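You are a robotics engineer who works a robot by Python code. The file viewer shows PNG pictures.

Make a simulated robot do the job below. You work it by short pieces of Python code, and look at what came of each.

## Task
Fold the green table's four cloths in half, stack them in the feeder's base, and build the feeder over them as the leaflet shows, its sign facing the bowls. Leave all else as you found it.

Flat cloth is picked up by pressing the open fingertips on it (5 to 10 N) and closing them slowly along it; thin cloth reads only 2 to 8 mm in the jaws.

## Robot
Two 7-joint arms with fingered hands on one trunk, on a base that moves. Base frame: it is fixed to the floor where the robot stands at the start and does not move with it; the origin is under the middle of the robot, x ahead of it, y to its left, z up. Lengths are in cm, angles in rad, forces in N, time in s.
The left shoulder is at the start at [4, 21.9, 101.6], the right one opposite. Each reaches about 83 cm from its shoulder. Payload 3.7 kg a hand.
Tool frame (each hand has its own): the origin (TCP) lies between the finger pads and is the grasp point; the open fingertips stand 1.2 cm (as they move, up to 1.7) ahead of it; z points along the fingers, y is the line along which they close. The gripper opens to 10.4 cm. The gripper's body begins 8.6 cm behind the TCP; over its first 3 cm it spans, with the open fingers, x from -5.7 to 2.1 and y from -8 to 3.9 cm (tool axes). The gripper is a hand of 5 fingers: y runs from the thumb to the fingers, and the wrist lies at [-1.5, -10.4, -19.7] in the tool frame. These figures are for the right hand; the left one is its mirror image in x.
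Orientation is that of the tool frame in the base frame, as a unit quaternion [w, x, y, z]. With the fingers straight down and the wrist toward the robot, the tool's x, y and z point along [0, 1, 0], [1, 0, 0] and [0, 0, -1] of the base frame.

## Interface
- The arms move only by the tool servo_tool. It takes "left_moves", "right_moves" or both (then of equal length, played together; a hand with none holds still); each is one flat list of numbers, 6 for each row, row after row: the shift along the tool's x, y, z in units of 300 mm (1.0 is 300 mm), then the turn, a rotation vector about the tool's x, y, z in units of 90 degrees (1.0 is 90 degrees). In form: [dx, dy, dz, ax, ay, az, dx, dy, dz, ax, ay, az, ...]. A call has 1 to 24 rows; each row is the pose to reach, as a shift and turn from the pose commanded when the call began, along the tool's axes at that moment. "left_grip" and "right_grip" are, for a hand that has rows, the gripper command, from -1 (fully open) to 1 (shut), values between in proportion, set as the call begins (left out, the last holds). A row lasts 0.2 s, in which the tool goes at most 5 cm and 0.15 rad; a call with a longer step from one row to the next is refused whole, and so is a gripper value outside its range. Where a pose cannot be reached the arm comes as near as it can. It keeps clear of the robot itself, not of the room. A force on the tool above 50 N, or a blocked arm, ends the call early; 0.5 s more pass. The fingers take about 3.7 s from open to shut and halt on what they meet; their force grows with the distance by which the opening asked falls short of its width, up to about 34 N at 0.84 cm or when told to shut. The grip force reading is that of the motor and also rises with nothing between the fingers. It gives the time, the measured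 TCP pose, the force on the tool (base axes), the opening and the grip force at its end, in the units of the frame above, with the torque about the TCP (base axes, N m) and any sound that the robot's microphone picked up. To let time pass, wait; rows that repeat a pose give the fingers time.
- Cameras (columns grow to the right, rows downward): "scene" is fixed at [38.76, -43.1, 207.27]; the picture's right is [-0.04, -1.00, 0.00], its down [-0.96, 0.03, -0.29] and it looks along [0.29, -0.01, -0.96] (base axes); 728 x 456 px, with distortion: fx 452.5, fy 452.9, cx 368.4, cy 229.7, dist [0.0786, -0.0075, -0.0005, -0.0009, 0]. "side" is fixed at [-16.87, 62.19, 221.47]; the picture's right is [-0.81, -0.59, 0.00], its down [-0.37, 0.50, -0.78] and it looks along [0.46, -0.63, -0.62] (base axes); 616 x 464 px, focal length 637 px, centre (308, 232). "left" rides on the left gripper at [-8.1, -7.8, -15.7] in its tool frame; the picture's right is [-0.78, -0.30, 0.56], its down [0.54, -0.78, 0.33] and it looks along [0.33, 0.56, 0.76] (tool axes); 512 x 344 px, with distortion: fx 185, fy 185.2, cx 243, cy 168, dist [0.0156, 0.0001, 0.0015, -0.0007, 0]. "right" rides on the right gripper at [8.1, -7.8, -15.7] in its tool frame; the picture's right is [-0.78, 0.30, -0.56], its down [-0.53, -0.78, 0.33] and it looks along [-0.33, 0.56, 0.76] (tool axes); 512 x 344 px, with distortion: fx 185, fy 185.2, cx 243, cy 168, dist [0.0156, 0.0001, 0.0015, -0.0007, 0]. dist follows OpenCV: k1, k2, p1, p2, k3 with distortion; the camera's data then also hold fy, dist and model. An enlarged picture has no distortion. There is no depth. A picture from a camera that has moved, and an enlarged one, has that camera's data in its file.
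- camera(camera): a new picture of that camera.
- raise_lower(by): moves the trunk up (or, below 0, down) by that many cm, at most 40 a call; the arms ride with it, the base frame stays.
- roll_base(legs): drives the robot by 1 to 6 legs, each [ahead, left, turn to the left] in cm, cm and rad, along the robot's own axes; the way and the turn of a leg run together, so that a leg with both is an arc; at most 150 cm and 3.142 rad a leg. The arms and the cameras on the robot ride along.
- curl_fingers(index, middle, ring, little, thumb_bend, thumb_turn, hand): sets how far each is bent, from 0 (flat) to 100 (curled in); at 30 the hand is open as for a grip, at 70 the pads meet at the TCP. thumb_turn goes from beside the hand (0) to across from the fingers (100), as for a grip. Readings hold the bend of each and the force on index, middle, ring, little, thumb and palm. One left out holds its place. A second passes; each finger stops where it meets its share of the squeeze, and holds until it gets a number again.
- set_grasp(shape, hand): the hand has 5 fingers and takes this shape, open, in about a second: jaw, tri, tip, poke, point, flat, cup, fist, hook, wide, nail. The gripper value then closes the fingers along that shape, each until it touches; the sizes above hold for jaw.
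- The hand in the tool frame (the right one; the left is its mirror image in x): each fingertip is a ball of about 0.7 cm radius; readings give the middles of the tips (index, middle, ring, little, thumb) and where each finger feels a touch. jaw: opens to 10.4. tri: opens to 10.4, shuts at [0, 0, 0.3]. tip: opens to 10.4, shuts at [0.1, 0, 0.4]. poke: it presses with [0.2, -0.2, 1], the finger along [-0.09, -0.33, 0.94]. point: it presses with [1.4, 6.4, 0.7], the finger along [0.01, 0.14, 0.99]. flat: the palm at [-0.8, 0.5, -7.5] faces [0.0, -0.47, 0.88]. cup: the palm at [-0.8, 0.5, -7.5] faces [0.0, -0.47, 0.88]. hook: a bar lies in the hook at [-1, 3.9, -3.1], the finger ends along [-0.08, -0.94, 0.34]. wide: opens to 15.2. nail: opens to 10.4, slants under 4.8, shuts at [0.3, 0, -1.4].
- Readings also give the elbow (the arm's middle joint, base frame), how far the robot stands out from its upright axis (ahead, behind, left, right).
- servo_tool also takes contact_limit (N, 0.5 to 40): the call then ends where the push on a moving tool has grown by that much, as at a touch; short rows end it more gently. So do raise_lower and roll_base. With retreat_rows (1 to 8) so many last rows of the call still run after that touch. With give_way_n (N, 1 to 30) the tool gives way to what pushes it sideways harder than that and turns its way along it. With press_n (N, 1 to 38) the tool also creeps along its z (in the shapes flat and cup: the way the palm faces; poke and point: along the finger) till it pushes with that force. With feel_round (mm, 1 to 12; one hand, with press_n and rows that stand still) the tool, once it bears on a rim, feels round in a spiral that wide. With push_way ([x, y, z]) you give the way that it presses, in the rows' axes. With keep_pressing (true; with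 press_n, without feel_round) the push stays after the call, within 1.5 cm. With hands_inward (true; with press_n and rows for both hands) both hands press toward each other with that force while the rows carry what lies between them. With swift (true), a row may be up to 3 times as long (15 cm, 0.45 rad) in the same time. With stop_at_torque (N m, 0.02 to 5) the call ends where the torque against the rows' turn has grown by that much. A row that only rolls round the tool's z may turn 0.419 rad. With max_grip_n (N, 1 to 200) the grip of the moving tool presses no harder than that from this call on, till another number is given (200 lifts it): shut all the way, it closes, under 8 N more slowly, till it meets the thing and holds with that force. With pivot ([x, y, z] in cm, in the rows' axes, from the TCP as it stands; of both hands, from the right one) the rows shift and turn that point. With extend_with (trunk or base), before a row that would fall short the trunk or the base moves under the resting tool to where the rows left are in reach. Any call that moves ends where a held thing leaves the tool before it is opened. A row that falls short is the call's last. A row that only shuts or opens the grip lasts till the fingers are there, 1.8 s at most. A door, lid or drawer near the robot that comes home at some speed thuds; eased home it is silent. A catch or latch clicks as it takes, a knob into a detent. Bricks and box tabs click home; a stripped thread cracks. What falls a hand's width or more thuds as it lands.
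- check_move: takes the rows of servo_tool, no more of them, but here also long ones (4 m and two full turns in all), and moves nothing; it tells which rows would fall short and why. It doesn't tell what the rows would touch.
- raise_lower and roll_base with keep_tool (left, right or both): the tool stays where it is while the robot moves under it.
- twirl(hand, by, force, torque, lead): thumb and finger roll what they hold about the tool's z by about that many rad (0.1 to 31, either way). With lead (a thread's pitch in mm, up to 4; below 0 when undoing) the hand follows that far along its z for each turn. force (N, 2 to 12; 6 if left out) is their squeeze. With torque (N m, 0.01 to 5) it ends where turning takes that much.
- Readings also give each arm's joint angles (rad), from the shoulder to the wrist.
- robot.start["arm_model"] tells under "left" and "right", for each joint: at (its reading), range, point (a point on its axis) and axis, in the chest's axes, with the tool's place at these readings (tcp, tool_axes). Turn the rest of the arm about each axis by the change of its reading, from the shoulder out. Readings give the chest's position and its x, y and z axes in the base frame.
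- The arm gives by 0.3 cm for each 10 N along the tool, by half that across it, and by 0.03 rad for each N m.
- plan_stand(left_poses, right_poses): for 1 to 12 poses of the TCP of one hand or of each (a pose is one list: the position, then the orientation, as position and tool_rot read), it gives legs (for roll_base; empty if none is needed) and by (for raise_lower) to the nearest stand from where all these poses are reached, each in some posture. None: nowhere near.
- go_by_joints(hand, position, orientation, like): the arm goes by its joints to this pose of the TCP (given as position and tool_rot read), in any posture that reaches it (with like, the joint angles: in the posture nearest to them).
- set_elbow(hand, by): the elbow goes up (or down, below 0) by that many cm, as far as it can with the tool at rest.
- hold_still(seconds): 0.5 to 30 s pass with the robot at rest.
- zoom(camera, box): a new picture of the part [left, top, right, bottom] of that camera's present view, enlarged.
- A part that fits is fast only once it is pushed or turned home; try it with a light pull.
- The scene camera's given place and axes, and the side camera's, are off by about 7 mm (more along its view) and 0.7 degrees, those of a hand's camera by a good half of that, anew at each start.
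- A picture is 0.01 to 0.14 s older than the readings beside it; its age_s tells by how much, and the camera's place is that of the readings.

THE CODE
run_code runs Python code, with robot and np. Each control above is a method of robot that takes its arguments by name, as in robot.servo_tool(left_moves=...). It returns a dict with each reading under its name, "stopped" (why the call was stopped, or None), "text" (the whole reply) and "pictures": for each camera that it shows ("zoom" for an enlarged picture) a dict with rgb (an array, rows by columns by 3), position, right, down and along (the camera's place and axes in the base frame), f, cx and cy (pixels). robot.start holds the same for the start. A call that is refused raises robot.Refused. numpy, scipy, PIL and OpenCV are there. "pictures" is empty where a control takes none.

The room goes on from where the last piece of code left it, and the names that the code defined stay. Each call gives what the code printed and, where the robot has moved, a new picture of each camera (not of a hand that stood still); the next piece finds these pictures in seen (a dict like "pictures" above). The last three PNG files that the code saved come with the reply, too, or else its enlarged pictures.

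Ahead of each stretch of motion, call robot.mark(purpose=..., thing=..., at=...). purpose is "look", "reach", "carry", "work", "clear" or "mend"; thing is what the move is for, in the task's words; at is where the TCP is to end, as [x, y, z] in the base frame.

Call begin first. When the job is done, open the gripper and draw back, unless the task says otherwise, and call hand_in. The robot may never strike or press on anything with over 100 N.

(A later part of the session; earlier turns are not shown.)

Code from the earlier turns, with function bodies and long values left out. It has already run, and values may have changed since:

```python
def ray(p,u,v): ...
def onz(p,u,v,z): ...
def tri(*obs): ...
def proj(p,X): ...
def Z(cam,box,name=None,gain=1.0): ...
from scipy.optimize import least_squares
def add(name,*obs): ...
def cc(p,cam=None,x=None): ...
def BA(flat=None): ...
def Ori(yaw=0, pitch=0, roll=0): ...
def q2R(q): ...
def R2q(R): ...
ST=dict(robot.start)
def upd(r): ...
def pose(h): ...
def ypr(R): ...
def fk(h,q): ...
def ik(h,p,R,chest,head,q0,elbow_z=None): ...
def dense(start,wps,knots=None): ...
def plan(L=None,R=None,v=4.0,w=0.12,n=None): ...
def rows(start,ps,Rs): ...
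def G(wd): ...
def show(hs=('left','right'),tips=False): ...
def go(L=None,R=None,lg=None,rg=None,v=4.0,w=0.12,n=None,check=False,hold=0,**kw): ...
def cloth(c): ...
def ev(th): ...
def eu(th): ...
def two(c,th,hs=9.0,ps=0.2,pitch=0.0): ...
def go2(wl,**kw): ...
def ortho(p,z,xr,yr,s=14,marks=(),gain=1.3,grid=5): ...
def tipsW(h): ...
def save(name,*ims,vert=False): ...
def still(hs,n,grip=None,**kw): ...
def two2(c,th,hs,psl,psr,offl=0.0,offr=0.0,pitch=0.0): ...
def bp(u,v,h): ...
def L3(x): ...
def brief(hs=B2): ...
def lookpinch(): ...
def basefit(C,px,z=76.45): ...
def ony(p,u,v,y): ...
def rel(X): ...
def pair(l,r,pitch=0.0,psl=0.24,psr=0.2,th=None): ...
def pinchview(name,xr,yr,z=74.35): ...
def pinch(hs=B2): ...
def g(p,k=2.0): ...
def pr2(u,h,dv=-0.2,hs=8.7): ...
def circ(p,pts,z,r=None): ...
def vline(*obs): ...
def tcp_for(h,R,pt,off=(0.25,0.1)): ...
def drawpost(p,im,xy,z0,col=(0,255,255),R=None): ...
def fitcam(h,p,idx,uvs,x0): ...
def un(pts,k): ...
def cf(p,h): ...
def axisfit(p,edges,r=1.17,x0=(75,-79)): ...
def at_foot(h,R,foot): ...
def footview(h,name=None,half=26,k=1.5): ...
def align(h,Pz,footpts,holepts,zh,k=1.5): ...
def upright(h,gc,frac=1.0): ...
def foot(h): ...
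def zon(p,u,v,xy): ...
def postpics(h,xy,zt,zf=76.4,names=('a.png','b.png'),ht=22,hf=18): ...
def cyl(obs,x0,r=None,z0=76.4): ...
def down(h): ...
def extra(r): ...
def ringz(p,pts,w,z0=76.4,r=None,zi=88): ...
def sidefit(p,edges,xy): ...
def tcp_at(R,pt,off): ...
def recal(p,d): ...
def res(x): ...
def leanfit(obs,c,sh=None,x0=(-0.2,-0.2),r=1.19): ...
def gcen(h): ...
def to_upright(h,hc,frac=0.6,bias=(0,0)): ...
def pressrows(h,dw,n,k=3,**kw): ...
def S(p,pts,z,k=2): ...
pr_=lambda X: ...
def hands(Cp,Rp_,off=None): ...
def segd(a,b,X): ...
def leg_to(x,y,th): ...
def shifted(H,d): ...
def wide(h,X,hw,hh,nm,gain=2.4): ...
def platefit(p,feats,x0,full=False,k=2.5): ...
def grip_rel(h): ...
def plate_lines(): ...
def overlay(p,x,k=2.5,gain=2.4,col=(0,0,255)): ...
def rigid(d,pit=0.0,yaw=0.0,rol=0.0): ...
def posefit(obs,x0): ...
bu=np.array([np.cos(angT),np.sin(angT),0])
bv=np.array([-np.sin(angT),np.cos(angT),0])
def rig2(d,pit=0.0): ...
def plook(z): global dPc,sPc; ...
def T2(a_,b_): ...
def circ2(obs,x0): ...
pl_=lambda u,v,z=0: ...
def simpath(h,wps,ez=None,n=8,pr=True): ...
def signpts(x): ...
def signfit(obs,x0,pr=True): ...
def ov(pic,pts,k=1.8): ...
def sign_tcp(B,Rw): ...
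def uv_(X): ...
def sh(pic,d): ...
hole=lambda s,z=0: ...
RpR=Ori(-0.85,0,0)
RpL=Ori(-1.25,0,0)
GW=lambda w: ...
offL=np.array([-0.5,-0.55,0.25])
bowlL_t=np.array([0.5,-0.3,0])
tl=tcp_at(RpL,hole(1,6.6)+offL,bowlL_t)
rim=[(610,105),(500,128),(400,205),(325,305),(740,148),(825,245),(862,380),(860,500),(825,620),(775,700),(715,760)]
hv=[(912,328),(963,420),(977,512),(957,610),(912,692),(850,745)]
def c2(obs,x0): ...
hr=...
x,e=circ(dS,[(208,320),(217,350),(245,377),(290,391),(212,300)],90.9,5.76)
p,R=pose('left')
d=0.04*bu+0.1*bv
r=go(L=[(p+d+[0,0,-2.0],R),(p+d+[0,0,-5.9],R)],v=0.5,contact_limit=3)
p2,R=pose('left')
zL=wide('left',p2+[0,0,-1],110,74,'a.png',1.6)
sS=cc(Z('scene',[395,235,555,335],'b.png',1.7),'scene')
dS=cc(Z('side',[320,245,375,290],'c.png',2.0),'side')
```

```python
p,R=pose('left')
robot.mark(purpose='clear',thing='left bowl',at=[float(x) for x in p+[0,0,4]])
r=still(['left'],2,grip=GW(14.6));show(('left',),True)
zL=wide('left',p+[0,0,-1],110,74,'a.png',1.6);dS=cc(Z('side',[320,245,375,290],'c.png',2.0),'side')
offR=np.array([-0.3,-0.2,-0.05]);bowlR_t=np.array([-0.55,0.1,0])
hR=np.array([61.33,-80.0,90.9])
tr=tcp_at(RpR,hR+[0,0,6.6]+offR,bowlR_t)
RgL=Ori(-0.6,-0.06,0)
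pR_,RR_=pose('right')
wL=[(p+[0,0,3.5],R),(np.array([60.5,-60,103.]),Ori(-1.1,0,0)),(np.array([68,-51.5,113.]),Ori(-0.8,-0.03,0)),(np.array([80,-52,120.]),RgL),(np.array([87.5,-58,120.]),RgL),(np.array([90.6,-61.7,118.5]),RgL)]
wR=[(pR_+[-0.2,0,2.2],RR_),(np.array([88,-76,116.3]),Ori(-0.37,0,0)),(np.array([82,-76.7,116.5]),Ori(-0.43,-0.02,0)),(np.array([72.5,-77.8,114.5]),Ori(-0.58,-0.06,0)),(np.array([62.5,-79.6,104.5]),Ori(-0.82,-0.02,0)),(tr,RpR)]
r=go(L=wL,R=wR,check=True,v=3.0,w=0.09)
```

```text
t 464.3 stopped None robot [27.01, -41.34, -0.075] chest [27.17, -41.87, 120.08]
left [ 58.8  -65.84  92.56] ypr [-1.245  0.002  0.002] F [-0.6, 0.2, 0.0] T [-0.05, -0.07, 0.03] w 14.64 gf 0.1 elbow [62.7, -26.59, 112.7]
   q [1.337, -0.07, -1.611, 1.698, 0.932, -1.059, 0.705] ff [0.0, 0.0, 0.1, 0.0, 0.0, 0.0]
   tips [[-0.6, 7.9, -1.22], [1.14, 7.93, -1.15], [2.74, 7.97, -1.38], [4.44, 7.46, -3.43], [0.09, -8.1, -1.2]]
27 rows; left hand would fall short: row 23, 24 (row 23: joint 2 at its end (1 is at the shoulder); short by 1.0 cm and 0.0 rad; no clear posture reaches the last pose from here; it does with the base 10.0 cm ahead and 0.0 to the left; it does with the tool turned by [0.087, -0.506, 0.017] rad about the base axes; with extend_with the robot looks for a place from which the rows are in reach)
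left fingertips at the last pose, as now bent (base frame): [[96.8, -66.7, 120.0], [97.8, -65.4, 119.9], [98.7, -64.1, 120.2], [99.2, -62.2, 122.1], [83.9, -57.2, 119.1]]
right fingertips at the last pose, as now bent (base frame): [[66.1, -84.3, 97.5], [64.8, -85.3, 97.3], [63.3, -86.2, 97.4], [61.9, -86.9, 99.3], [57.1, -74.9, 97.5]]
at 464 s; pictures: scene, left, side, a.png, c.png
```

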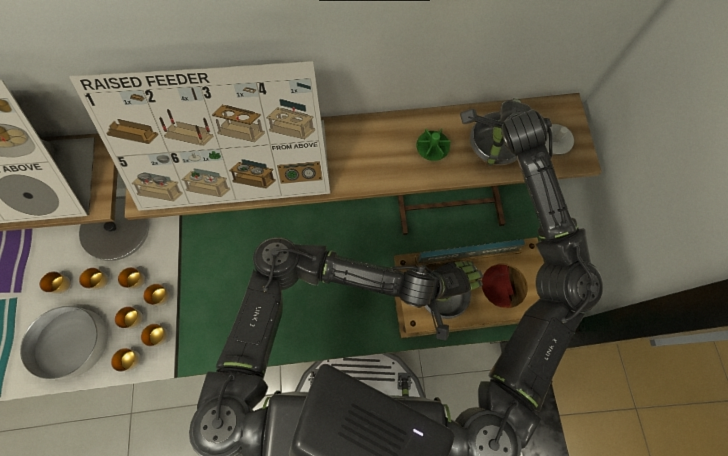

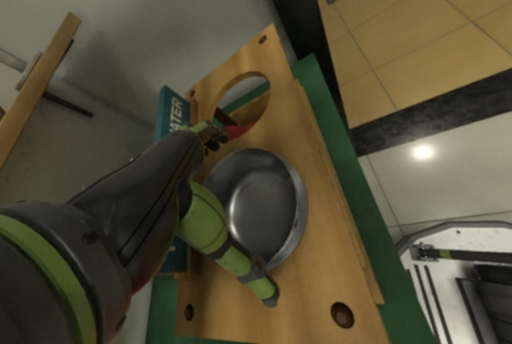

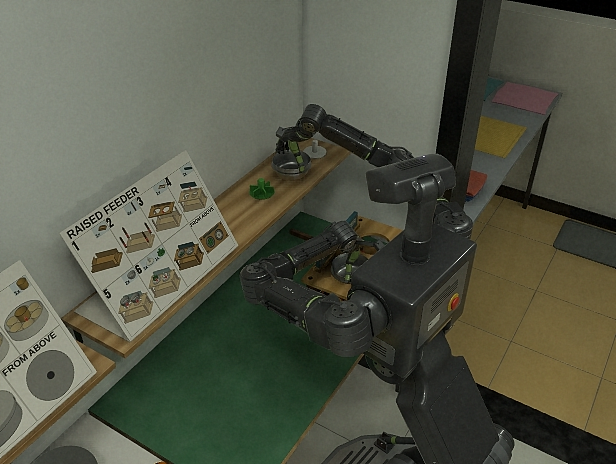

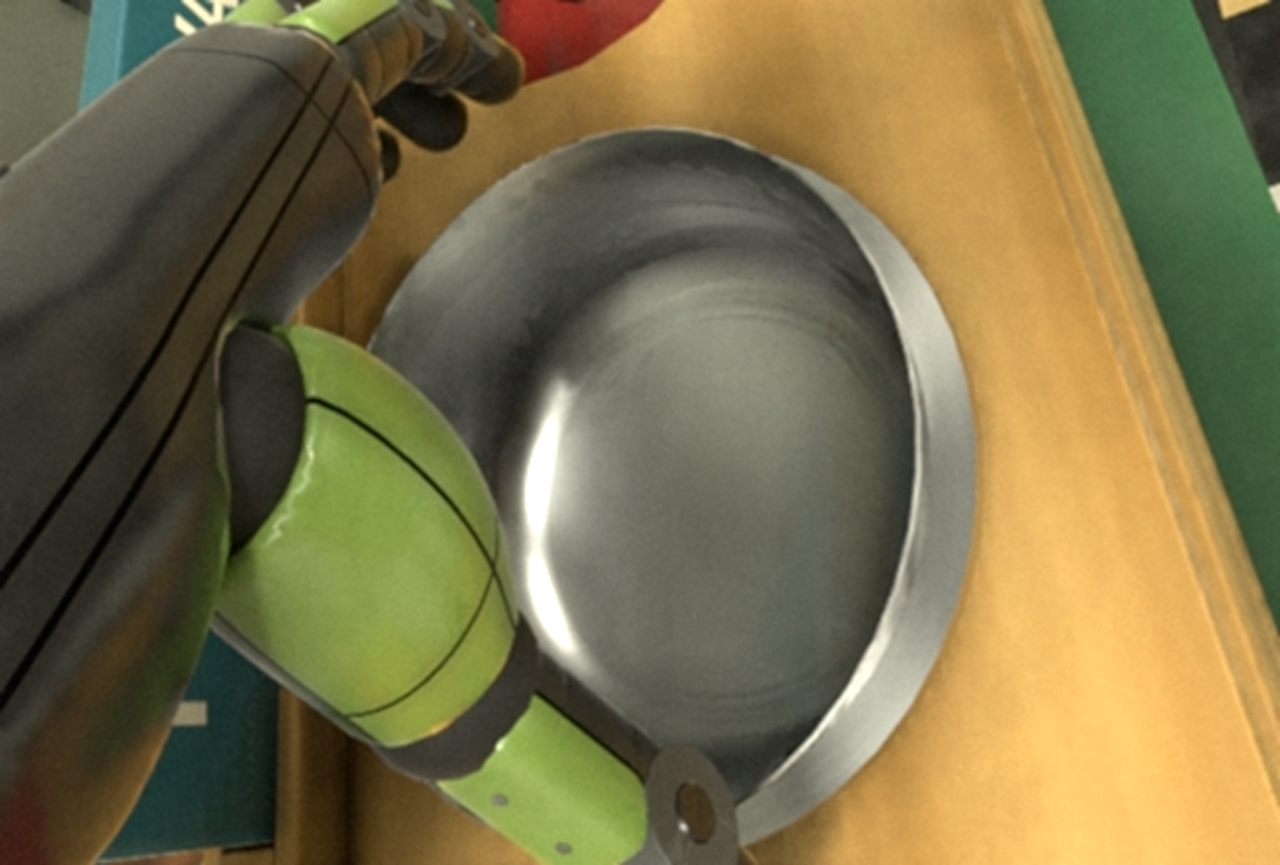

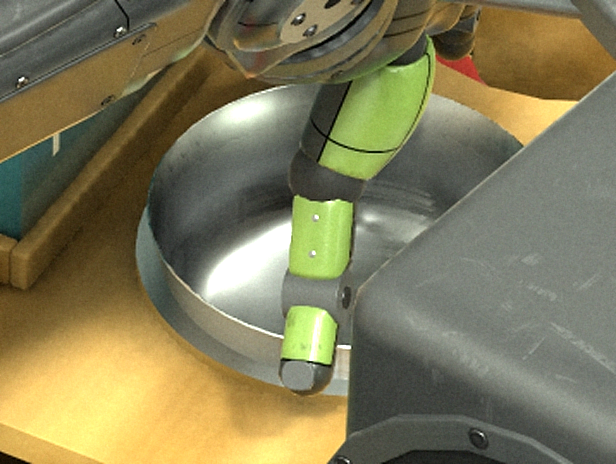

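```python
chest=np.array(ST['chest position']);head=ST['robot x, y, heading'][2]
q0=np.array([1.8,-0.2,-1.4,0.8,1.4,-1.2,0.5])
for yaw in (-0.6,-0.8,-0.95):
  for pit in (-0.06,-0.14,-0.22):
    for z in (117.5,112.8):
        q,e,pts=ik('left',[91.35,-62.2,z],Ori(yaw,pit,0),chest,head,q0)
        print(yaw,pit,z,round(e,2),np.round(q,2),np.round(np.linalg.norm(pts[5]-pts[1]),1))
q0=np.array([1.6,0.6,-1.0,0.9,1.0,-1.3,0.3])
for yaw in (-0.2,-0.45):
  for pit in (-0.06,-0.14,-0.22):
    for z in (117.5,112.6):
        q,e,pts=ik('right',[91.85,-90.7,z],Ori(yaw,pit,0),chest,head,q0)
        print('R',yaw,pit,z,round(e,2),np.round(q,2),np.round(np.linalg.norm(pts[5]-pts[1]),1),np.round(pts[3],1))
```

```text
-0.6 -0.06 117.5 1.09 [ 1.87 -0.4  -1.57  0.22  1.66 -1.07  0.14] 61.1
-0.6 -0.06 112.8 0.38 [ 1.79 -0.4  -1.57  0.24  1.6  -1.03  0.15] 61.0
-0.6 -0.14 117.5 0.0 [ 1.83 -0.38 -1.37  0.28  1.42 -1.06  0.17] 61.0
-0.6 -0.14 112.8 0.0 [ 1.74 -0.27 -1.44  0.53  1.34 -1.    0.33] 59.9
-0.6 -0.22 117.5 0.0 [ 1.8  -0.22 -1.42  0.62  1.32 -1.    0.39] 59.3
-0.6 -0.22 112.8 0.0 [ 1.72 -0.17 -1.47  0.73  1.25 -0.94  0.49] 58.4
-0.8 -0.06 117.5 1.41 [ 1.86 -0.4  -1.57  0.15  1.83 -1.07 -0.16] 61.1
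-0.8 -0.06 112.8 0.7 [ 1.78 -0.4  -1.57  0.17  1.79 -1.03 -0.16] 61.1
-0.8 -0.14 117.5 0.29 [ 1.85 -0.4  -1.53  0.14  1.81 -1.03 -0.18] 61.1
-0.8 -0.14 112.8 0.0 [ 1.72 -0.29 -1.33  0.41  1.46 -1.   -0.03] 60.5
-0.8 -0.22 117.5 0.0 [ 1.77 -0.22 -1.31  0.52  1.45 -0.98  0.04] 60.0
-0.8 -0.22 112.8 0.0 [ 1.68 -0.16 -1.37  0.66  1.39 -0.91  0.13] 59.0
-0.95 -0.06 117.5 1.91 [ 1.82 -0.39 -1.12  0.13  1.48 -1.11 -0.35] 61.1
-0.95 -0.06 112.8 1.21 [ 1.75 -0.4  -1.15  0.13  1.49 -1.07 -0.37] 61.1
-0.95 -0.14 117.5 0.85 [ 1.82 -0.39 -1.13  0.13  1.53 -1.07 -0.38] 61.1
-0.95 -0.14 112.8 0.17 [ 1.74 -0.39 -1.22  0.13  1.6  -1.02 -0.41] 61.1
-0.95 -0.22 117.5 0.0 [ 1.77 -0.29 -1.2   0.32  1.57 -1.02 -0.3 ] 60.9
-0.95 -0.22 112.8 0.0 [ 1.67 -0.2  -1.26  0.53  1.51 -0.94 -0.19] 59.9
R -0.2 -0.06 117.5 0.0 [ 1.69  0.64 -0.98  0.63  1.05 -1.32  0.02] 59.2 [ 54.2 -83.4 124.5]
R -0.2 -0.06 112.6 0.0 [ 1.57  0.71 -0.98  0.77  1.06 -1.26  0.09] 58.1 [ 53.2 -85.1 121.2]
R -0.2 -0.14 117.5 0.0 [ 1.63  0.73 -0.96  0.82  1.04 -1.27  0.11] 57.6 [ 52.6 -85.5 122.7]
R -0.2 -0.14 112.6 0.0 [ 1.51  0.78 -0.97  0.92  1.05 -1.2   0.16] 56.5 [ 51.6 -86.7 119.9]
R -0.2 -0.22 117.5 0.0 [ 1.57  0.8  -0.95  0.96  1.03 -1.21  0.17] 56.0 [ 51.2 -87.1 121.3]
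R -0.2 -0.22 112.6 0.0 [ 1.45  0.84 -0.96  1.04  1.03 -1.13  0.23] 55.0 [ 50.1 -88.  118.7]
R -0.45 -0.06 117.5 0.0 [ 1.69  0.64 -1.04  0.72  0.91 -1.36  0.35] 58.5 [ 54.3 -83.3 124.4]
R -0.45 -0.06 112.6 0.0 [ 1.57  0.7  -1.04  0.84  0.91 -1.31  0.42] 57.4 [ 53.4 -84.8 121.2]
R -0.45 -0.14 117.5 0.0 [ 1.63  0.71 -1.03  0.89  0.88 -1.33  0.43] 56.8 [ 53.  -85.1 122.8]
R -0.45 -0.14 112.6 0.0 [ 1.52  0.76 -1.03  0.98  0.87 -1.27  0.5 ] 55.7 [ 52.1 -86.3 120. ]
R -0.45 -0.22 117.5 0.0 [ 1.58  0.77 -1.01  1.02  0.83 -1.29  0.5 ] 55.2 [ 51.8 -86.5 121.5]
R -0.45 -0.22 112.6 0.0 [ 1.47  0.82 -1.01  1.1   0.81 -1.22  0.57] 54.1 [ 50.8 -87.4 119. ]
at 464 s; pictures: none, as the robot has not moved
```

```python
RgL=Ori(-0.52,-0.18,0)
p,R=pose('left')
wL=[(p+[0,0,3.5],R),(np.array([60.5,-60,103.]),Ori(-1.1,0,0)),(np.array([68,-51.5,113.]),Ori(-0.8,-0.06,0)),(np.array([80,-52,120.]),Ori(-0.58,-0.14,0)),(np.array([87.5,-58,120.]),RgL),(np.array([90.6,-61.8,118.3]),RgL)]
r=go(L=wL,R=wR,check=True,v=3.0,w=0.09)
if 'every row is in reach' in r['text']:
    robot.mark(purpose='carry',thing='right bowl',at=[float(x) for x in tr-[0,0,5.3]])
    r=go(L=wL,R=wR,v=3.0,w=0.09);show(tips=True);print(r.get('right_touch'))
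    p,R=pose('right')
    zR=wide('right',p+[0,0,-3],120,81,'a.png',1.6)
    sS=cc(Z('scene',[405,235,565,335],'b.png',1.7),'scene');dS=cc(Z('side',[310,205,410,285],'c.png',2.0),'side')
```

```text
27 rows; every row is in reach
left fingertips at the last pose, as now bent (base frame): [[96.9, -66.2, 120.7], [97.9, -64.8, 120.6], [98.6, -63.4, 120.9], [98.8, -61.4, 122.8], [83.6, -57.8, 117.9]]
right fingertips at the last pose, as now bent (base frame): [[66.1, -84.3, 97.5], [64.8, -85.3, 97.3], [63.3, -86.2, 97.4], [61.9, -86.9, 99.3], [57.1, -74.9, 97.5]]
t 472.2 stopped None robot [27.01, -41.34, -0.075] chest [27.14, -41.97, 120.14]
left [ 90.7  -61.94 118.13] ypr [-0.519 -0.173 -0.001] F [-0.5, -0.2, 0.8] T [0.06, 0.0, 0.04] w 14.62 gf 0.0 elbow [60.8, -31.9, 128.61]
   q [1.847, -0.244, -1.459, 0.583, 1.342, -1.065, 0.461] ff [0.0, 0.0, 0.0, 0.0, 0.0, 0.0]
   tips [[-0.6, 7.9, -1.22], [1.14, 7.93, -1.15], [2.74, 7.97, -1.38], [4.44, 7.46, -3.43], [0.09, -8.1, -1.2]]
right [ 61.45 -79.79  97.44] ypr [-0.845 -0.002 -0.005] F [-0.5, 0.6, -0.5] T [-0.06, -0.05, -0.02] w 11.49 gf 14.4 elbow [34.31, -94.99, 116.92]
   q [1.056, 1.37, -1.14, 2.407, 0.808, -1.721, 1.724] ff [13.2, 4.2, 5.1, 0.0, 21.9, 0.0]
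   tips [[0.58, 6.55, -0.1], [-1.11, 6.52, 0.28], [-2.85, 6.1, -0.02], [-4.29, 5.66, -1.92], [0.08, -6.46, -0.15]]
[[0.62, 6.02, -0.69], [-1.04, 5.94, 0.1], [-2.53, 5.71, -0.69], None, [0.0, -6.04, -0.73]]
at 472 s; pictures: scene, right, left, side, a.png, b.png, c.png
```

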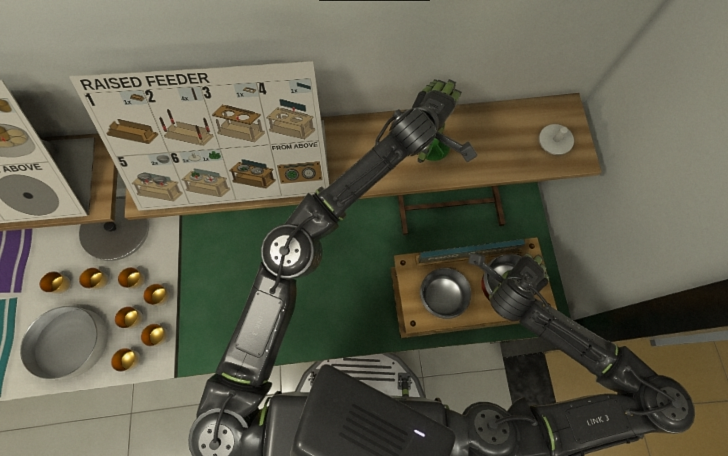

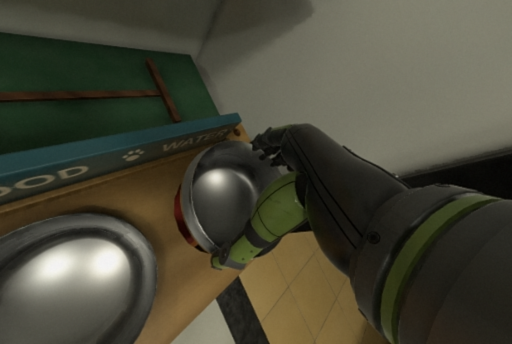

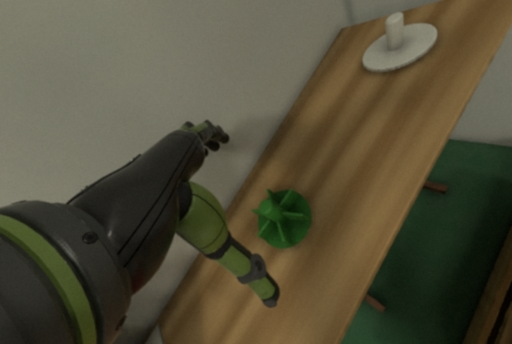

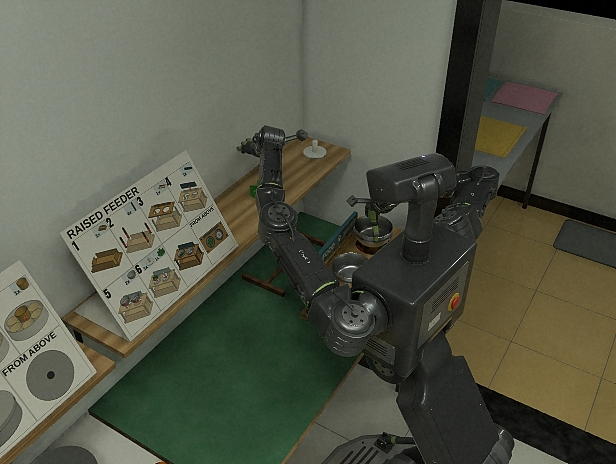

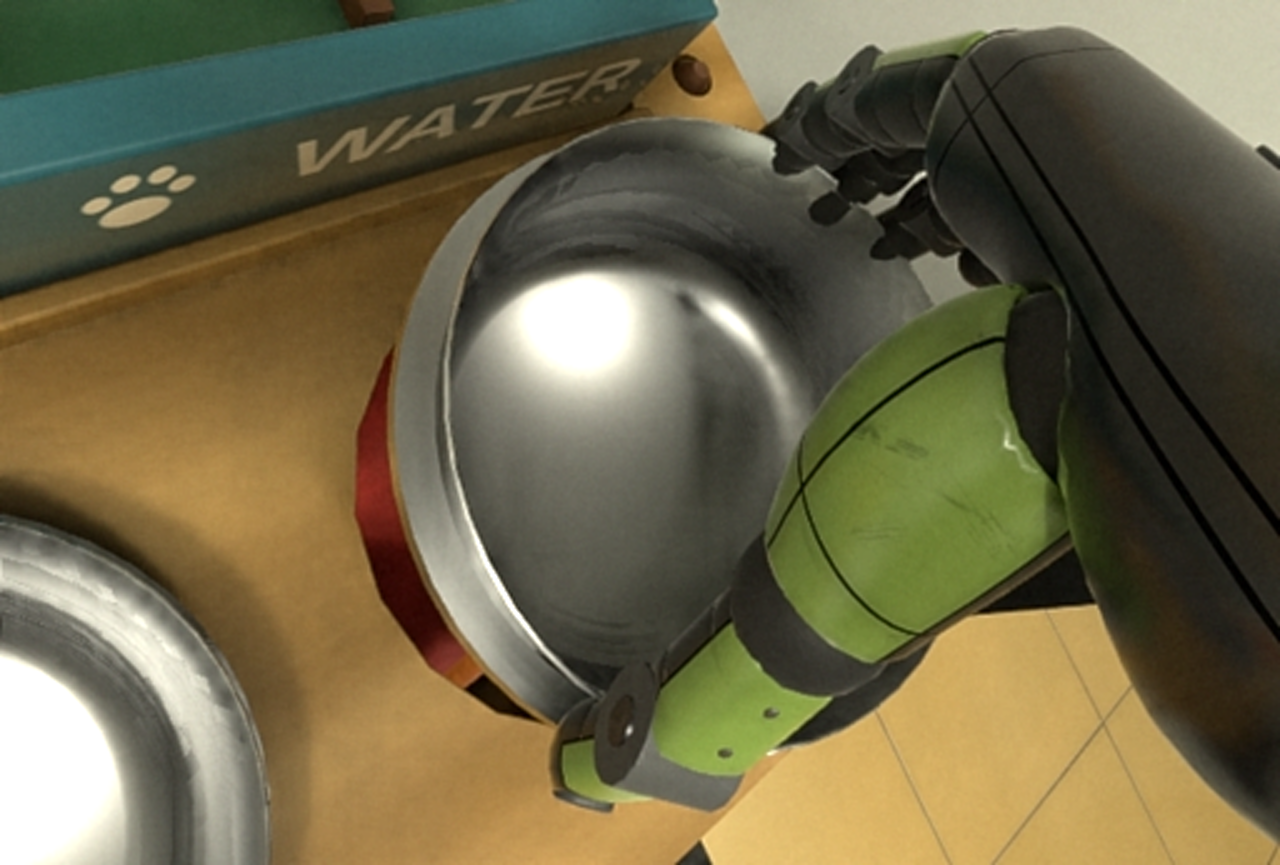

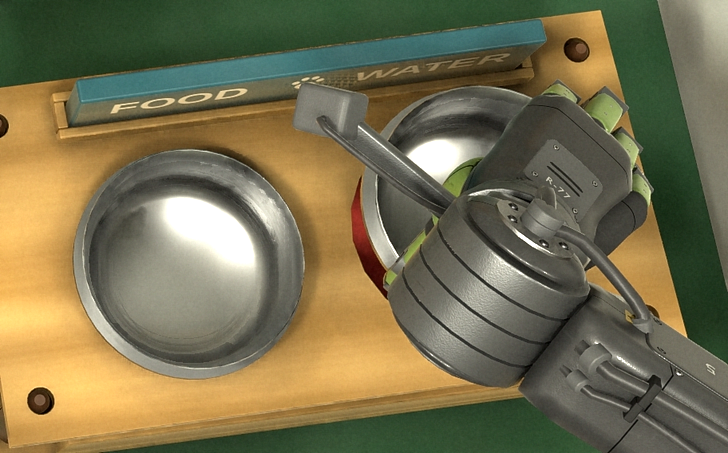

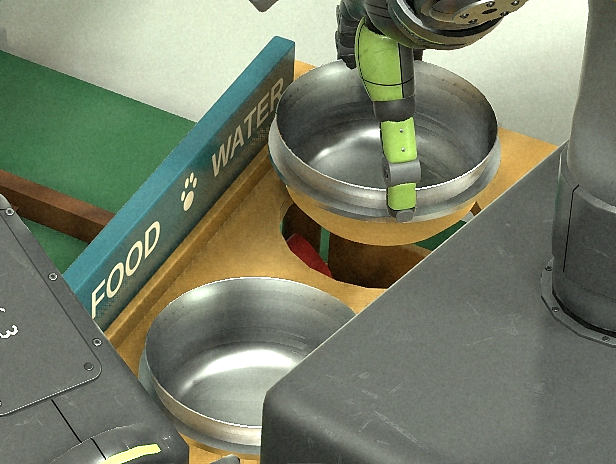

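```python
rim=[(660,117),(760,131),(915,275),(560,150),(490,230),(452,340),(450,450),(480,550),(530,635),(590,692)]
for z in (98.0,98.15,98.3): x,e=circ(zR,un(rim,2.5),z);print(z,x,e,uv_(np.array([x[0],x[1],z])))
hv=[(392,347),(357,428),(355,515),(378,597),(430,668),(497,715)]
for z in (90.7,90.85,91.0): x,e=circ(zR,un(hv,2.5),z,5.8);print('hole',z,x,e,uv_(np.array([x[0],x[1],z])))
x=c2([(dS,[(275,118),(287,90),(320,67),(440,67),(480,90),(498,125),(482,160),(440,183),(345,181),(295,155)]),(sS,[(377,170),(390,130),(425,97),(470,86),(520,94),(385,235)])],[61.5,-80,98.2]);print(x,uv_(x))
x=c2([(dS,[(146,345),(160,312),(200,287),(260,277),(320,291),(165,392),(210,417),(255,425)]),(sS,[(84,255),(100,200),(135,165),(185,149),(240,160),(285,200),(304,260),(285,325),(245,358),(190,368),(130,345),(95,300)])],[59.7,-65,93]);print('left bowl',x,uv_(x))
```

```text
98.0 [ 61.161 -80.275   6.102] 0.10622928012011457 [-1.64 -7.84  7.1 ]
98.15 [ 61.165 -80.155   6.042] 0.10518121901496169 [-1.63 -7.72  7.25]
98.3 [ 61.169 -80.035   5.981] 0.10413315791732725 [-1.61 -7.6   7.4 ]
hole 90.7 [ 60.968 -80.408   1.2  ] 0.021126501407808362 [-1.85 -7.95 -0.2 ]
hole 90.85 [ 60.969 -80.37    1.2  ] 0.021959023111877585 [-1.84 -7.92 -0.05]
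hole 91.0 [ 60.97  -80.332   1.2  ] 0.022801408709118398 [-1.84 -7.88  0.1 ]
[ 0.03 -0.07 -0.11 -0.11 -0.    0.01 -0.06 -0.06 -0.14 -0.05 -0.06  0.07  0.1  -0.01 -0.07 -0.01]
[ 61.463 -79.8    98.143] [-1.3  -7.39  7.24]
[ 0.01  0.04 -0.05 -0.02 -0.11  0.07 -0.07 -0.17 -0.02 -0.12 -0.13 -0.04  0.02 -0.02 -0.09 -0.08 -0.06 -0.    0.03 -0.03]
left bowl [ 59.81  -64.974  92.79 ] [-1.55  7.52  1.89]
at 472 s; pictures: none, as the robot has not moved
```

```python
p,R=pose('right');d=-0.19*bu-0.16*bv
r=go(R=[(p+d+[0,0,-2.0],R),(p+d+[0,0,-5.9],R)],v=0.5,contact_limit=3);show(('right',),True);print(r.get('right_touch'))
p2,R=pose('right');print(p2-p)
zR=wide('right',p2+[0,0,-1],120,81,'a.png',1.6)
sS=cc(Z('scene',[405,235,565,335],'b.png',1.7),'scene');dS=cc(Z('side',[345,222,400,267],'c.png',2.0),'side')
```

```text
STOPPED stopped in row 13 (right hand): the force on the tool changed by as much as was asked; the commanded pose now lies on the row's line, as far along as the tool got
t 475.3 stopped stopped in row 13 (right hand): the force on the tool changed by as much as was asked; the commanded pose now lies on the row's line, as far along as the tool got robot [27.01, -41.34, -0.075] chest [27.15, -41.97, 120.14]
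right [ 61.32 -79.92  92.4 ] ypr [-0.853  0.003 -0.001] F [-0.5, 0.4, 1.2] T [0.06, -0.03, -0.01] w 11.5 gf 14.4 elbow [34.1, -94.88, 115.69]
   q [0.934, 1.356, -1.213, 2.37, 0.66, -1.621, 1.791] ff [11.6, 4.4, 5.7, 0.1, 20.3, 0.0]
   tips [[0.64, 6.38, -0.1], [-1.09, 6.31, 0.23], [-2.64, 6.15, 0.12], [-4.29, 5.66, -1.92], [0.08, -6.46, -0.15]]
[[0.61, 5.86, -0.57], [-0.99, 5.84, 0.14], [-2.51, 5.68, -0.59], None, [-0.01, -5.97, -0.53]]
[-0.13 -0.13 -5.04]
at 475 s; pictures: scene, right, side, a.png, b.png, c.png
```

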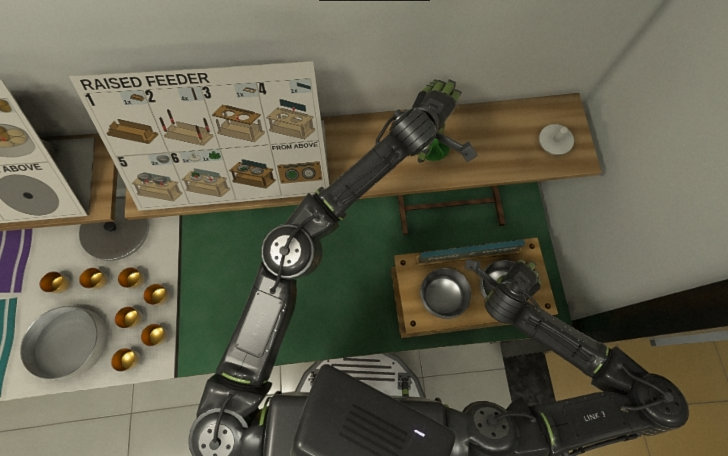

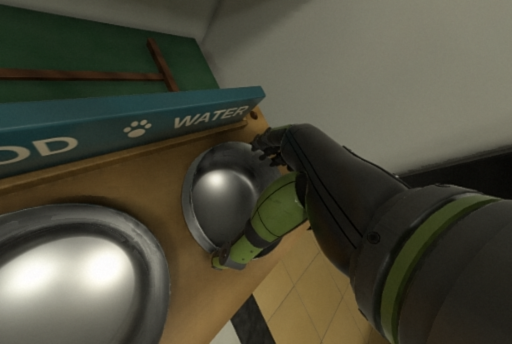

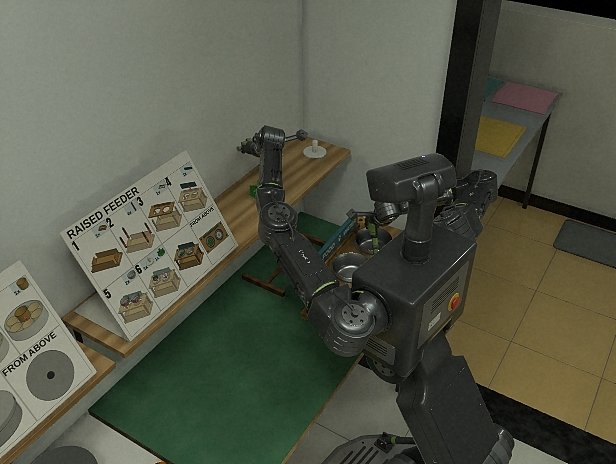

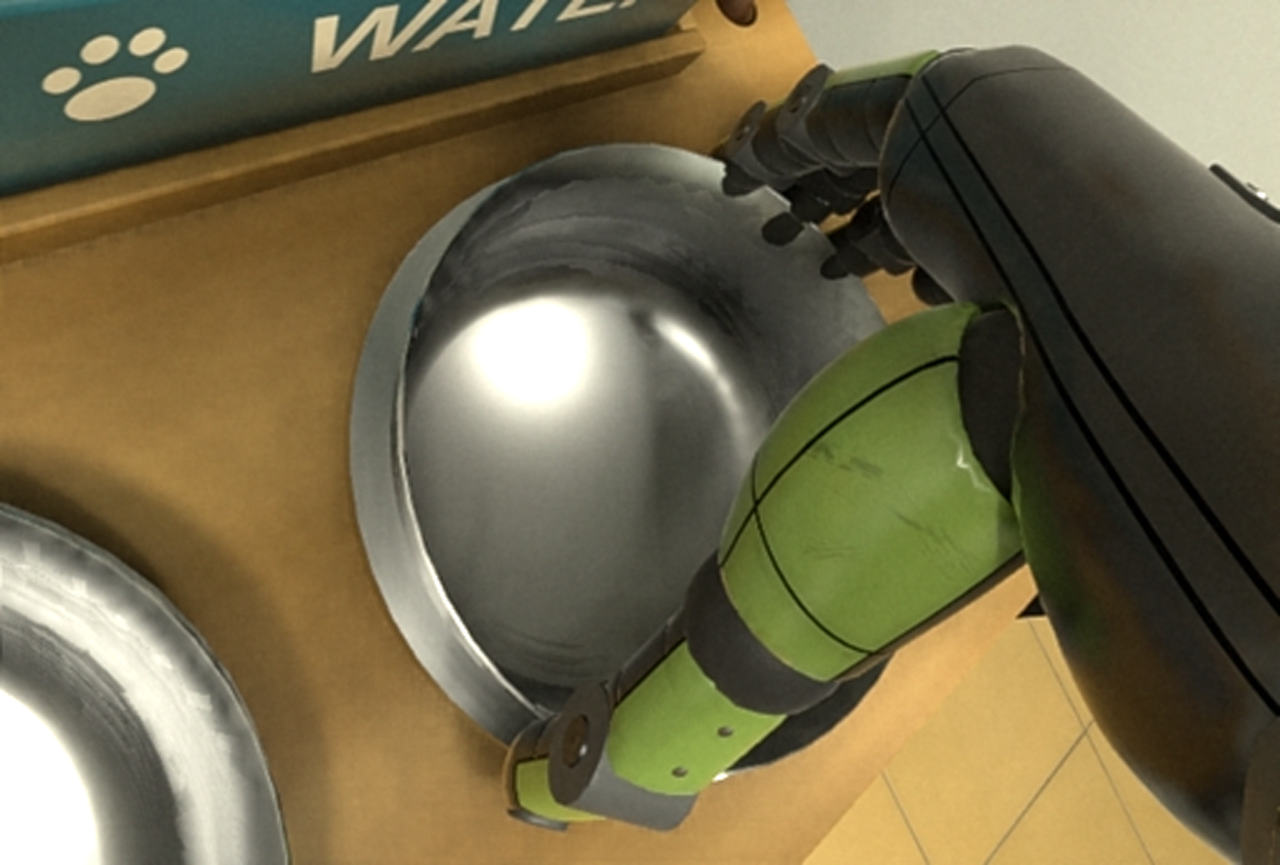

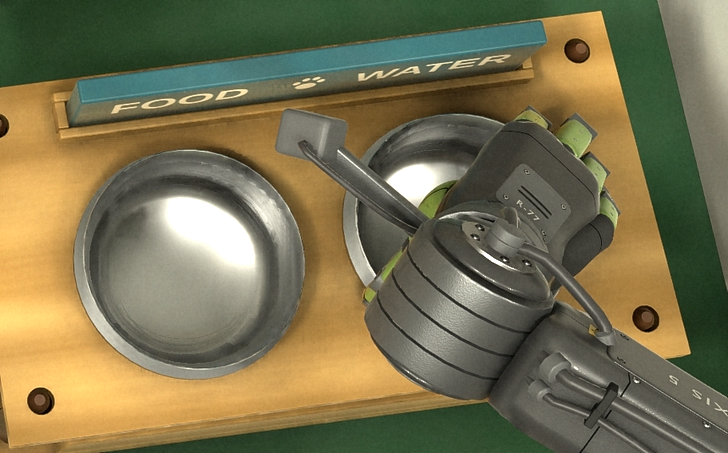

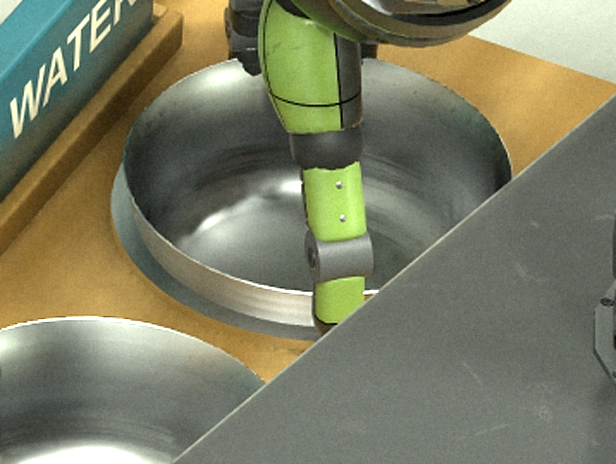

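```python
p,R=pose('right')
robot.mark(purpose='clear',thing='right bowl',at=[float(x) for x in p+[0,0,4]])
r=still(['right'],2,grip=GW(14.2));show(('right',),True)
RgR=Ori(-0.3,-0.12,0)
wR=[(p+[0,0,3.5],R),(np.array([63,-81,103.5]),Ori(-0.78,-0.04,0)),(np.array([71.5,-84,113.5]),Ori(-0.58,-0.1,0)),(np.array([83,-88,119.3]),Ori(-0.38,-0.12,0)),(np.array([91.3,-90.3,118.0]),RgR)]
r=go(R=wR,check=True,v=3.5)
if 'every row is in reach' in r['text'] and ST['right_width']>13.5:
    robot.mark(purpose='reach',thing='white insert',at=[91.8,-90.7,112.6])
    r=go(R=wR,v=3.5);show()
    if not r['stopped']:
        r=upd(robot.set_grasp(shape='tri',hand='right'))
        robot.mark(purpose='reach',thing='green insert',at=[91.35,-62.2,112.8])
        r=upd(robot.set_grasp(shape='tri',hand='left'));show(tips=True)
zL=wide('left',np.array([91.35,-62.2,112.]),50,34,'a.png',2.2)
zR=wide('right',np.array([91.85,-90.7,112.]),50,34,'b.png',1.6)
sS=cc(Z('scene',[395,230,565,340],'c.png',1.6),'scene')
```

```text
t 476.7 stopped None robot [27.01, -41.34, -0.075] chest [27.12, -41.95, 120.14]
right [ 61.29 -79.91  92.4 ] ypr [-0.853  0.001 -0.004] F [-0.5, 0.5, 0.4] T [-0.06, -0.05, -0.01] w 14.24 gf 0.1 elbow [34.2, -94.8, 115.6]
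   q [0.932, 1.356, -1.215, 2.372, 0.653, -1.627, 1.794] ff [0.0, 0.1, 0.0, 0.0, 0.1, 0.0]
   tips [[0.49, 7.65, -1.0], [-1.14, 7.8, -0.88], [-2.78, 7.84, -1.16], [-4.4, 7.39, -3.41], [0.02, -7.88, -1.11]]
16 rows; every row is in reach
right fingertips at the last pose, as now bent (base frame): [[98.5, -91.9, 120.1], [98.1, -93.5, 120.0], [97.7, -95.2, 120.3], [96.5, -96.5, 122.4], [83.5, -87.9, 118.2]]
t 481.0 stopped None robot [27.01, -41.34, -0.075] chest [27.28, -41.96, 120.26]
left [ 90.74 -61.94 118.15] ypr [-0.52  -0.172  0.002] F [-0.3, 0.2, 0.5] T [-0.01, -0.01, 0.01] w 14.62 gf 0.1 elbow [60.91, -31.69, 128.8]
   q [1.847, -0.239, -1.463, 0.599, 1.339, -1.065, 0.473] ff [0.0, 0.1, 0.0, 0.1, 0.0, 0.0]
right [ 91.19 -90.22 118.09] ypr [-0.299 -0.126  0.002] F [-0.5, 0.4, 0.1] T [-0.04, -0.06, -0.04] w 14.24 gf 0.2 elbow [52.28, -85.51, 122.7]
   q [1.62, 0.726, -0.942, 0.897, 0.942, -1.347, 0.257] ff [0.1, 0.1, 0.1, 0.1, 0.0, 0.0]
t 482.9 stopped None robot [27.01, -41.34, -0.075] chest [27.28, -41.96, 120.26]
left [ 90.73 -61.93 118.15] ypr [-0.52  -0.172  0.002] F [-0.3, 0.3, 0.5] T [-0.02, 0.0, 0.0] w 9.79 gf 0.1 elbow [60.91, -31.69, 128.8]
   q [1.847, -0.239, -1.463, 0.599, 1.337, -1.065, 0.473] ff [0.0, 0.0, 0.0, 0.0, 0.0, 0.0]
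   tips [[-0.87, 5.6, 0.36], [0.9, 6.02, 0.36], [2.62, -0.62, -4.83], [3.77, -0.84, -5.57], [-0.11, -6.04, 0.18]]
right [ 91.19 -90.23 118.1 ] ypr [-0.3   -0.126  0.002] F [-0.6, 0.2, 0.3] T [-0.02, -0.05, -0.03] w 10.03 gf 0.0 elbow [52.28, -85.51, 122.7]
   q [1.62, 0.726, -0.942, 0.895, 0.942, -1.347, 0.255] ff [0.0, 0.1, 0.1, 0.0, 0.1, 0.0]
   tips [[0.88, 5.84, 0.25], [-0.93, 5.91, 0.48], [-2.46, -0.66, -5.52], [-3.73, -0.75, -6.13], [0.04, -6.02, 0.16]]
at 484 s; pictures: scene, right, left, side, a.png, b.png, c.png
```

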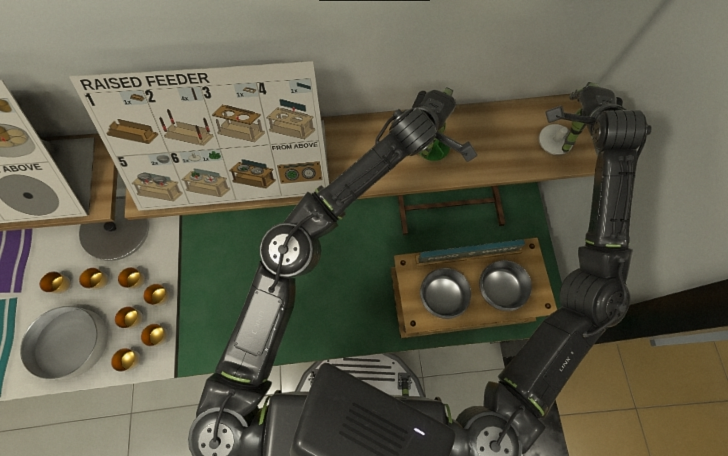

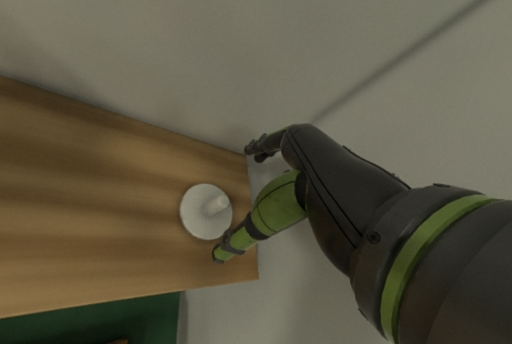

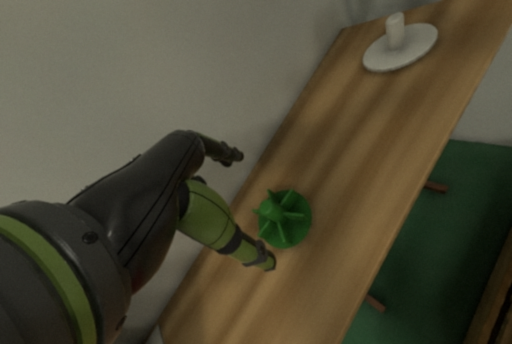

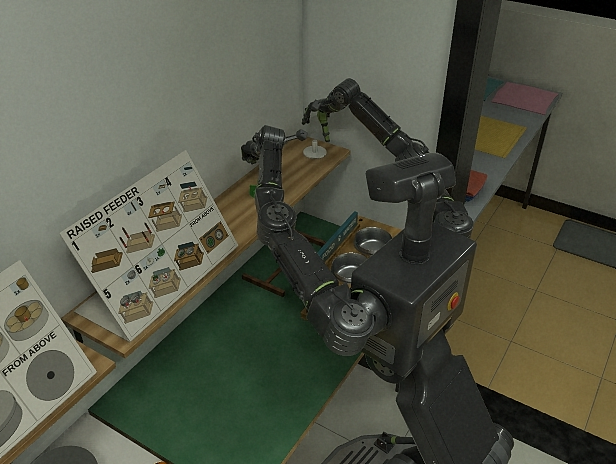

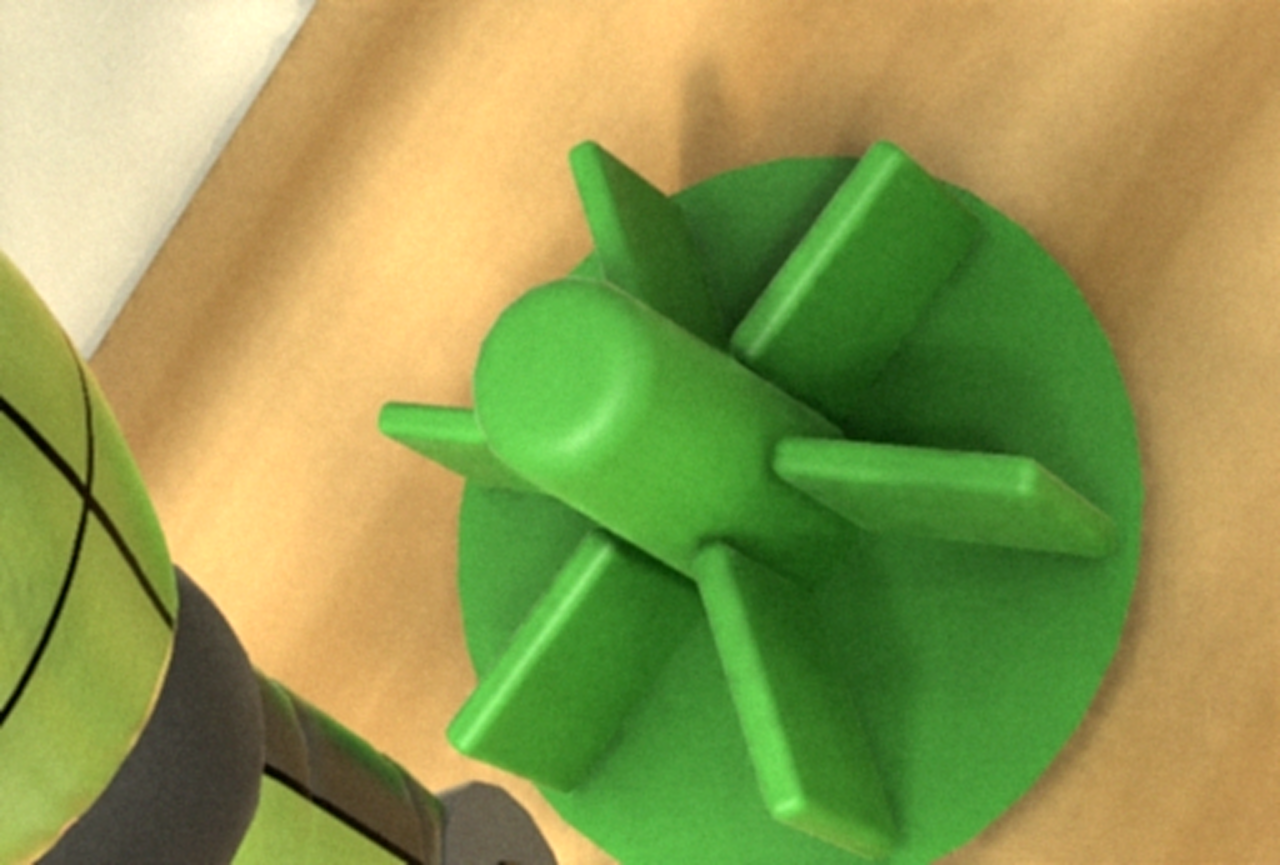

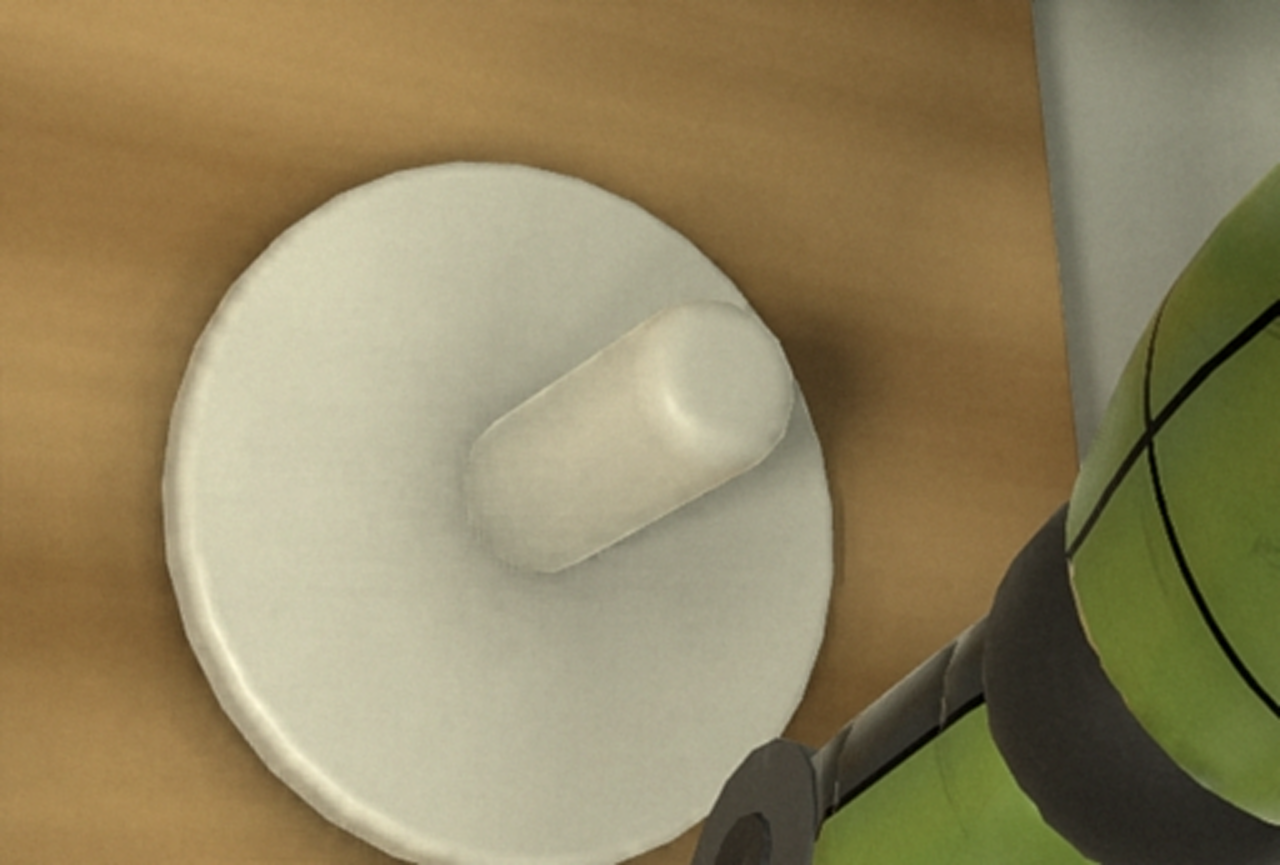

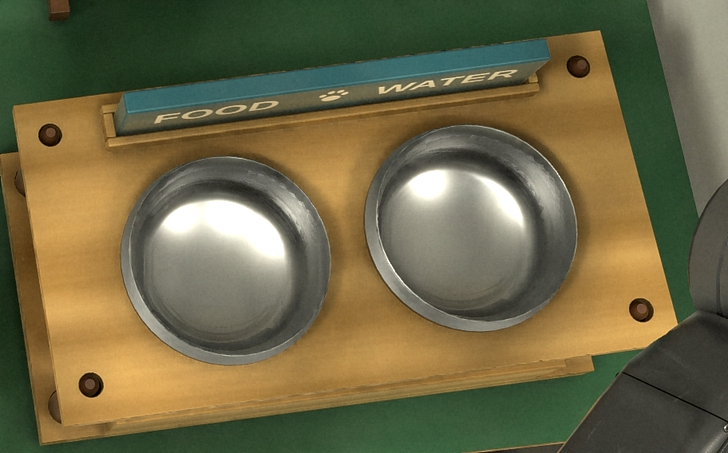

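```python
dg=[(820,157),(700,180),(980,195),(1090,320),(1143,490),(1110,665),(1000,815),(458,560),(475,675),(570,800)]
for z in (109.2,109.4): print('green disc',z,circ(zL,un(dg,2.5),z))
for z in (113.7,113.9): print('green top',z,S(zL,[(552,365)],z,2.5))
fin=[(585,150),(885,150),(1030,475),(790,810),(458,740),(388,420)]
for z in (111.3,111.5): X=S(zL,fin,z,2.5);print('fins',z,X.mean(0),np.linalg.norm(X-X.mean(0),axis=1))
dw=[(480,162),(350,190),(240,285),(640,205),(745,297),(815,430),(833,550),(800,705),(620,860)]
for z in (109.2,109.4): print('white disc',z,circ(zR,un(dw,2.5),z))
for z in (113.5,113.7): print('white top',z,S(zR,[(728,375)],z,2.5))
for z in (109.3,109.5): print('white foot',z,circ(zR,un([(478,437),(468,490),(490,548),(550,573)],2.5),z,0.9))
xl=c2([(sS,[(131,258),(146,205),(180,170),(228,156),(280,168),(318,205),(331,258),(314,315),(275,347),(228,355),(170,335),(140,298)])],[59.7,-65,92.8]);print(xl,uv_(xl))
xr=c2([(sS,[(376,215),(388,170),(420,137),(470,125),(530,143),(568,190),(577,235),(562,285),(525,313),(480,321),(420,300),(388,260)])],[61.3,-80,92.8]);print(xr,uv_(xr))
```

```text
green disc 109.2 (array([ 91.423, -62.326,   3.999]), np.float64(0.12326411292098882))
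green disc 109.4 (array([ 91.303, -62.337,   3.964]), np.float64(0.12220128322258672))
green top 113.7 [[ 91.464 -62.312 113.7  ]]
green top 113.9 [[ 91.315 -62.326 113.9  ]]
fins 111.3 [ 91.41  -62.285 111.3  ] [3.727 3.718 3.744 3.768 3.745 3.703]
fins 111.5 [ 91.279 -62.298 111.5  ] [3.692 3.682 3.709 3.732 3.71  3.668]
white disc 109.2 (array([ 92.031, -90.899,   3.999]), np.float64(0.015727177739047082))
white disc 109.4 (array([ 91.957, -90.804,   3.965]), np.float64(0.015593654882669394))
white top 113.5 [[ 92.027 -90.852 113.5  ]]
white top 113.7 [[ 91.937 -90.736 113.7  ]]
white foot 109.3 (array([ 92.042, -90.924,   1.2  ]), np.float64(0.03000974620679675))
white foot 109.5 (array([ 91.973, -90.836,   1.2  ]), np.float64(0.02831822673722617))
[ 0.01 -0.2  -0.14  0.    0.17  0.14 -0.09 -0.11 -0.09 -0.04  0.16  0.14]
[ 59.801 -65.053  92.64 ] [-1.57  7.44  1.74]
[ 0.03 -0.03 -0.02 -0.05  0.08 -0.   -0.03  0.04 -0.06 -0.04  0.07 -0.01]
[ 61.299 -80.091  92.69 ] [-1.49 -7.67  1.79]
at 484 s; pictures: none, as the robot has not moved
```

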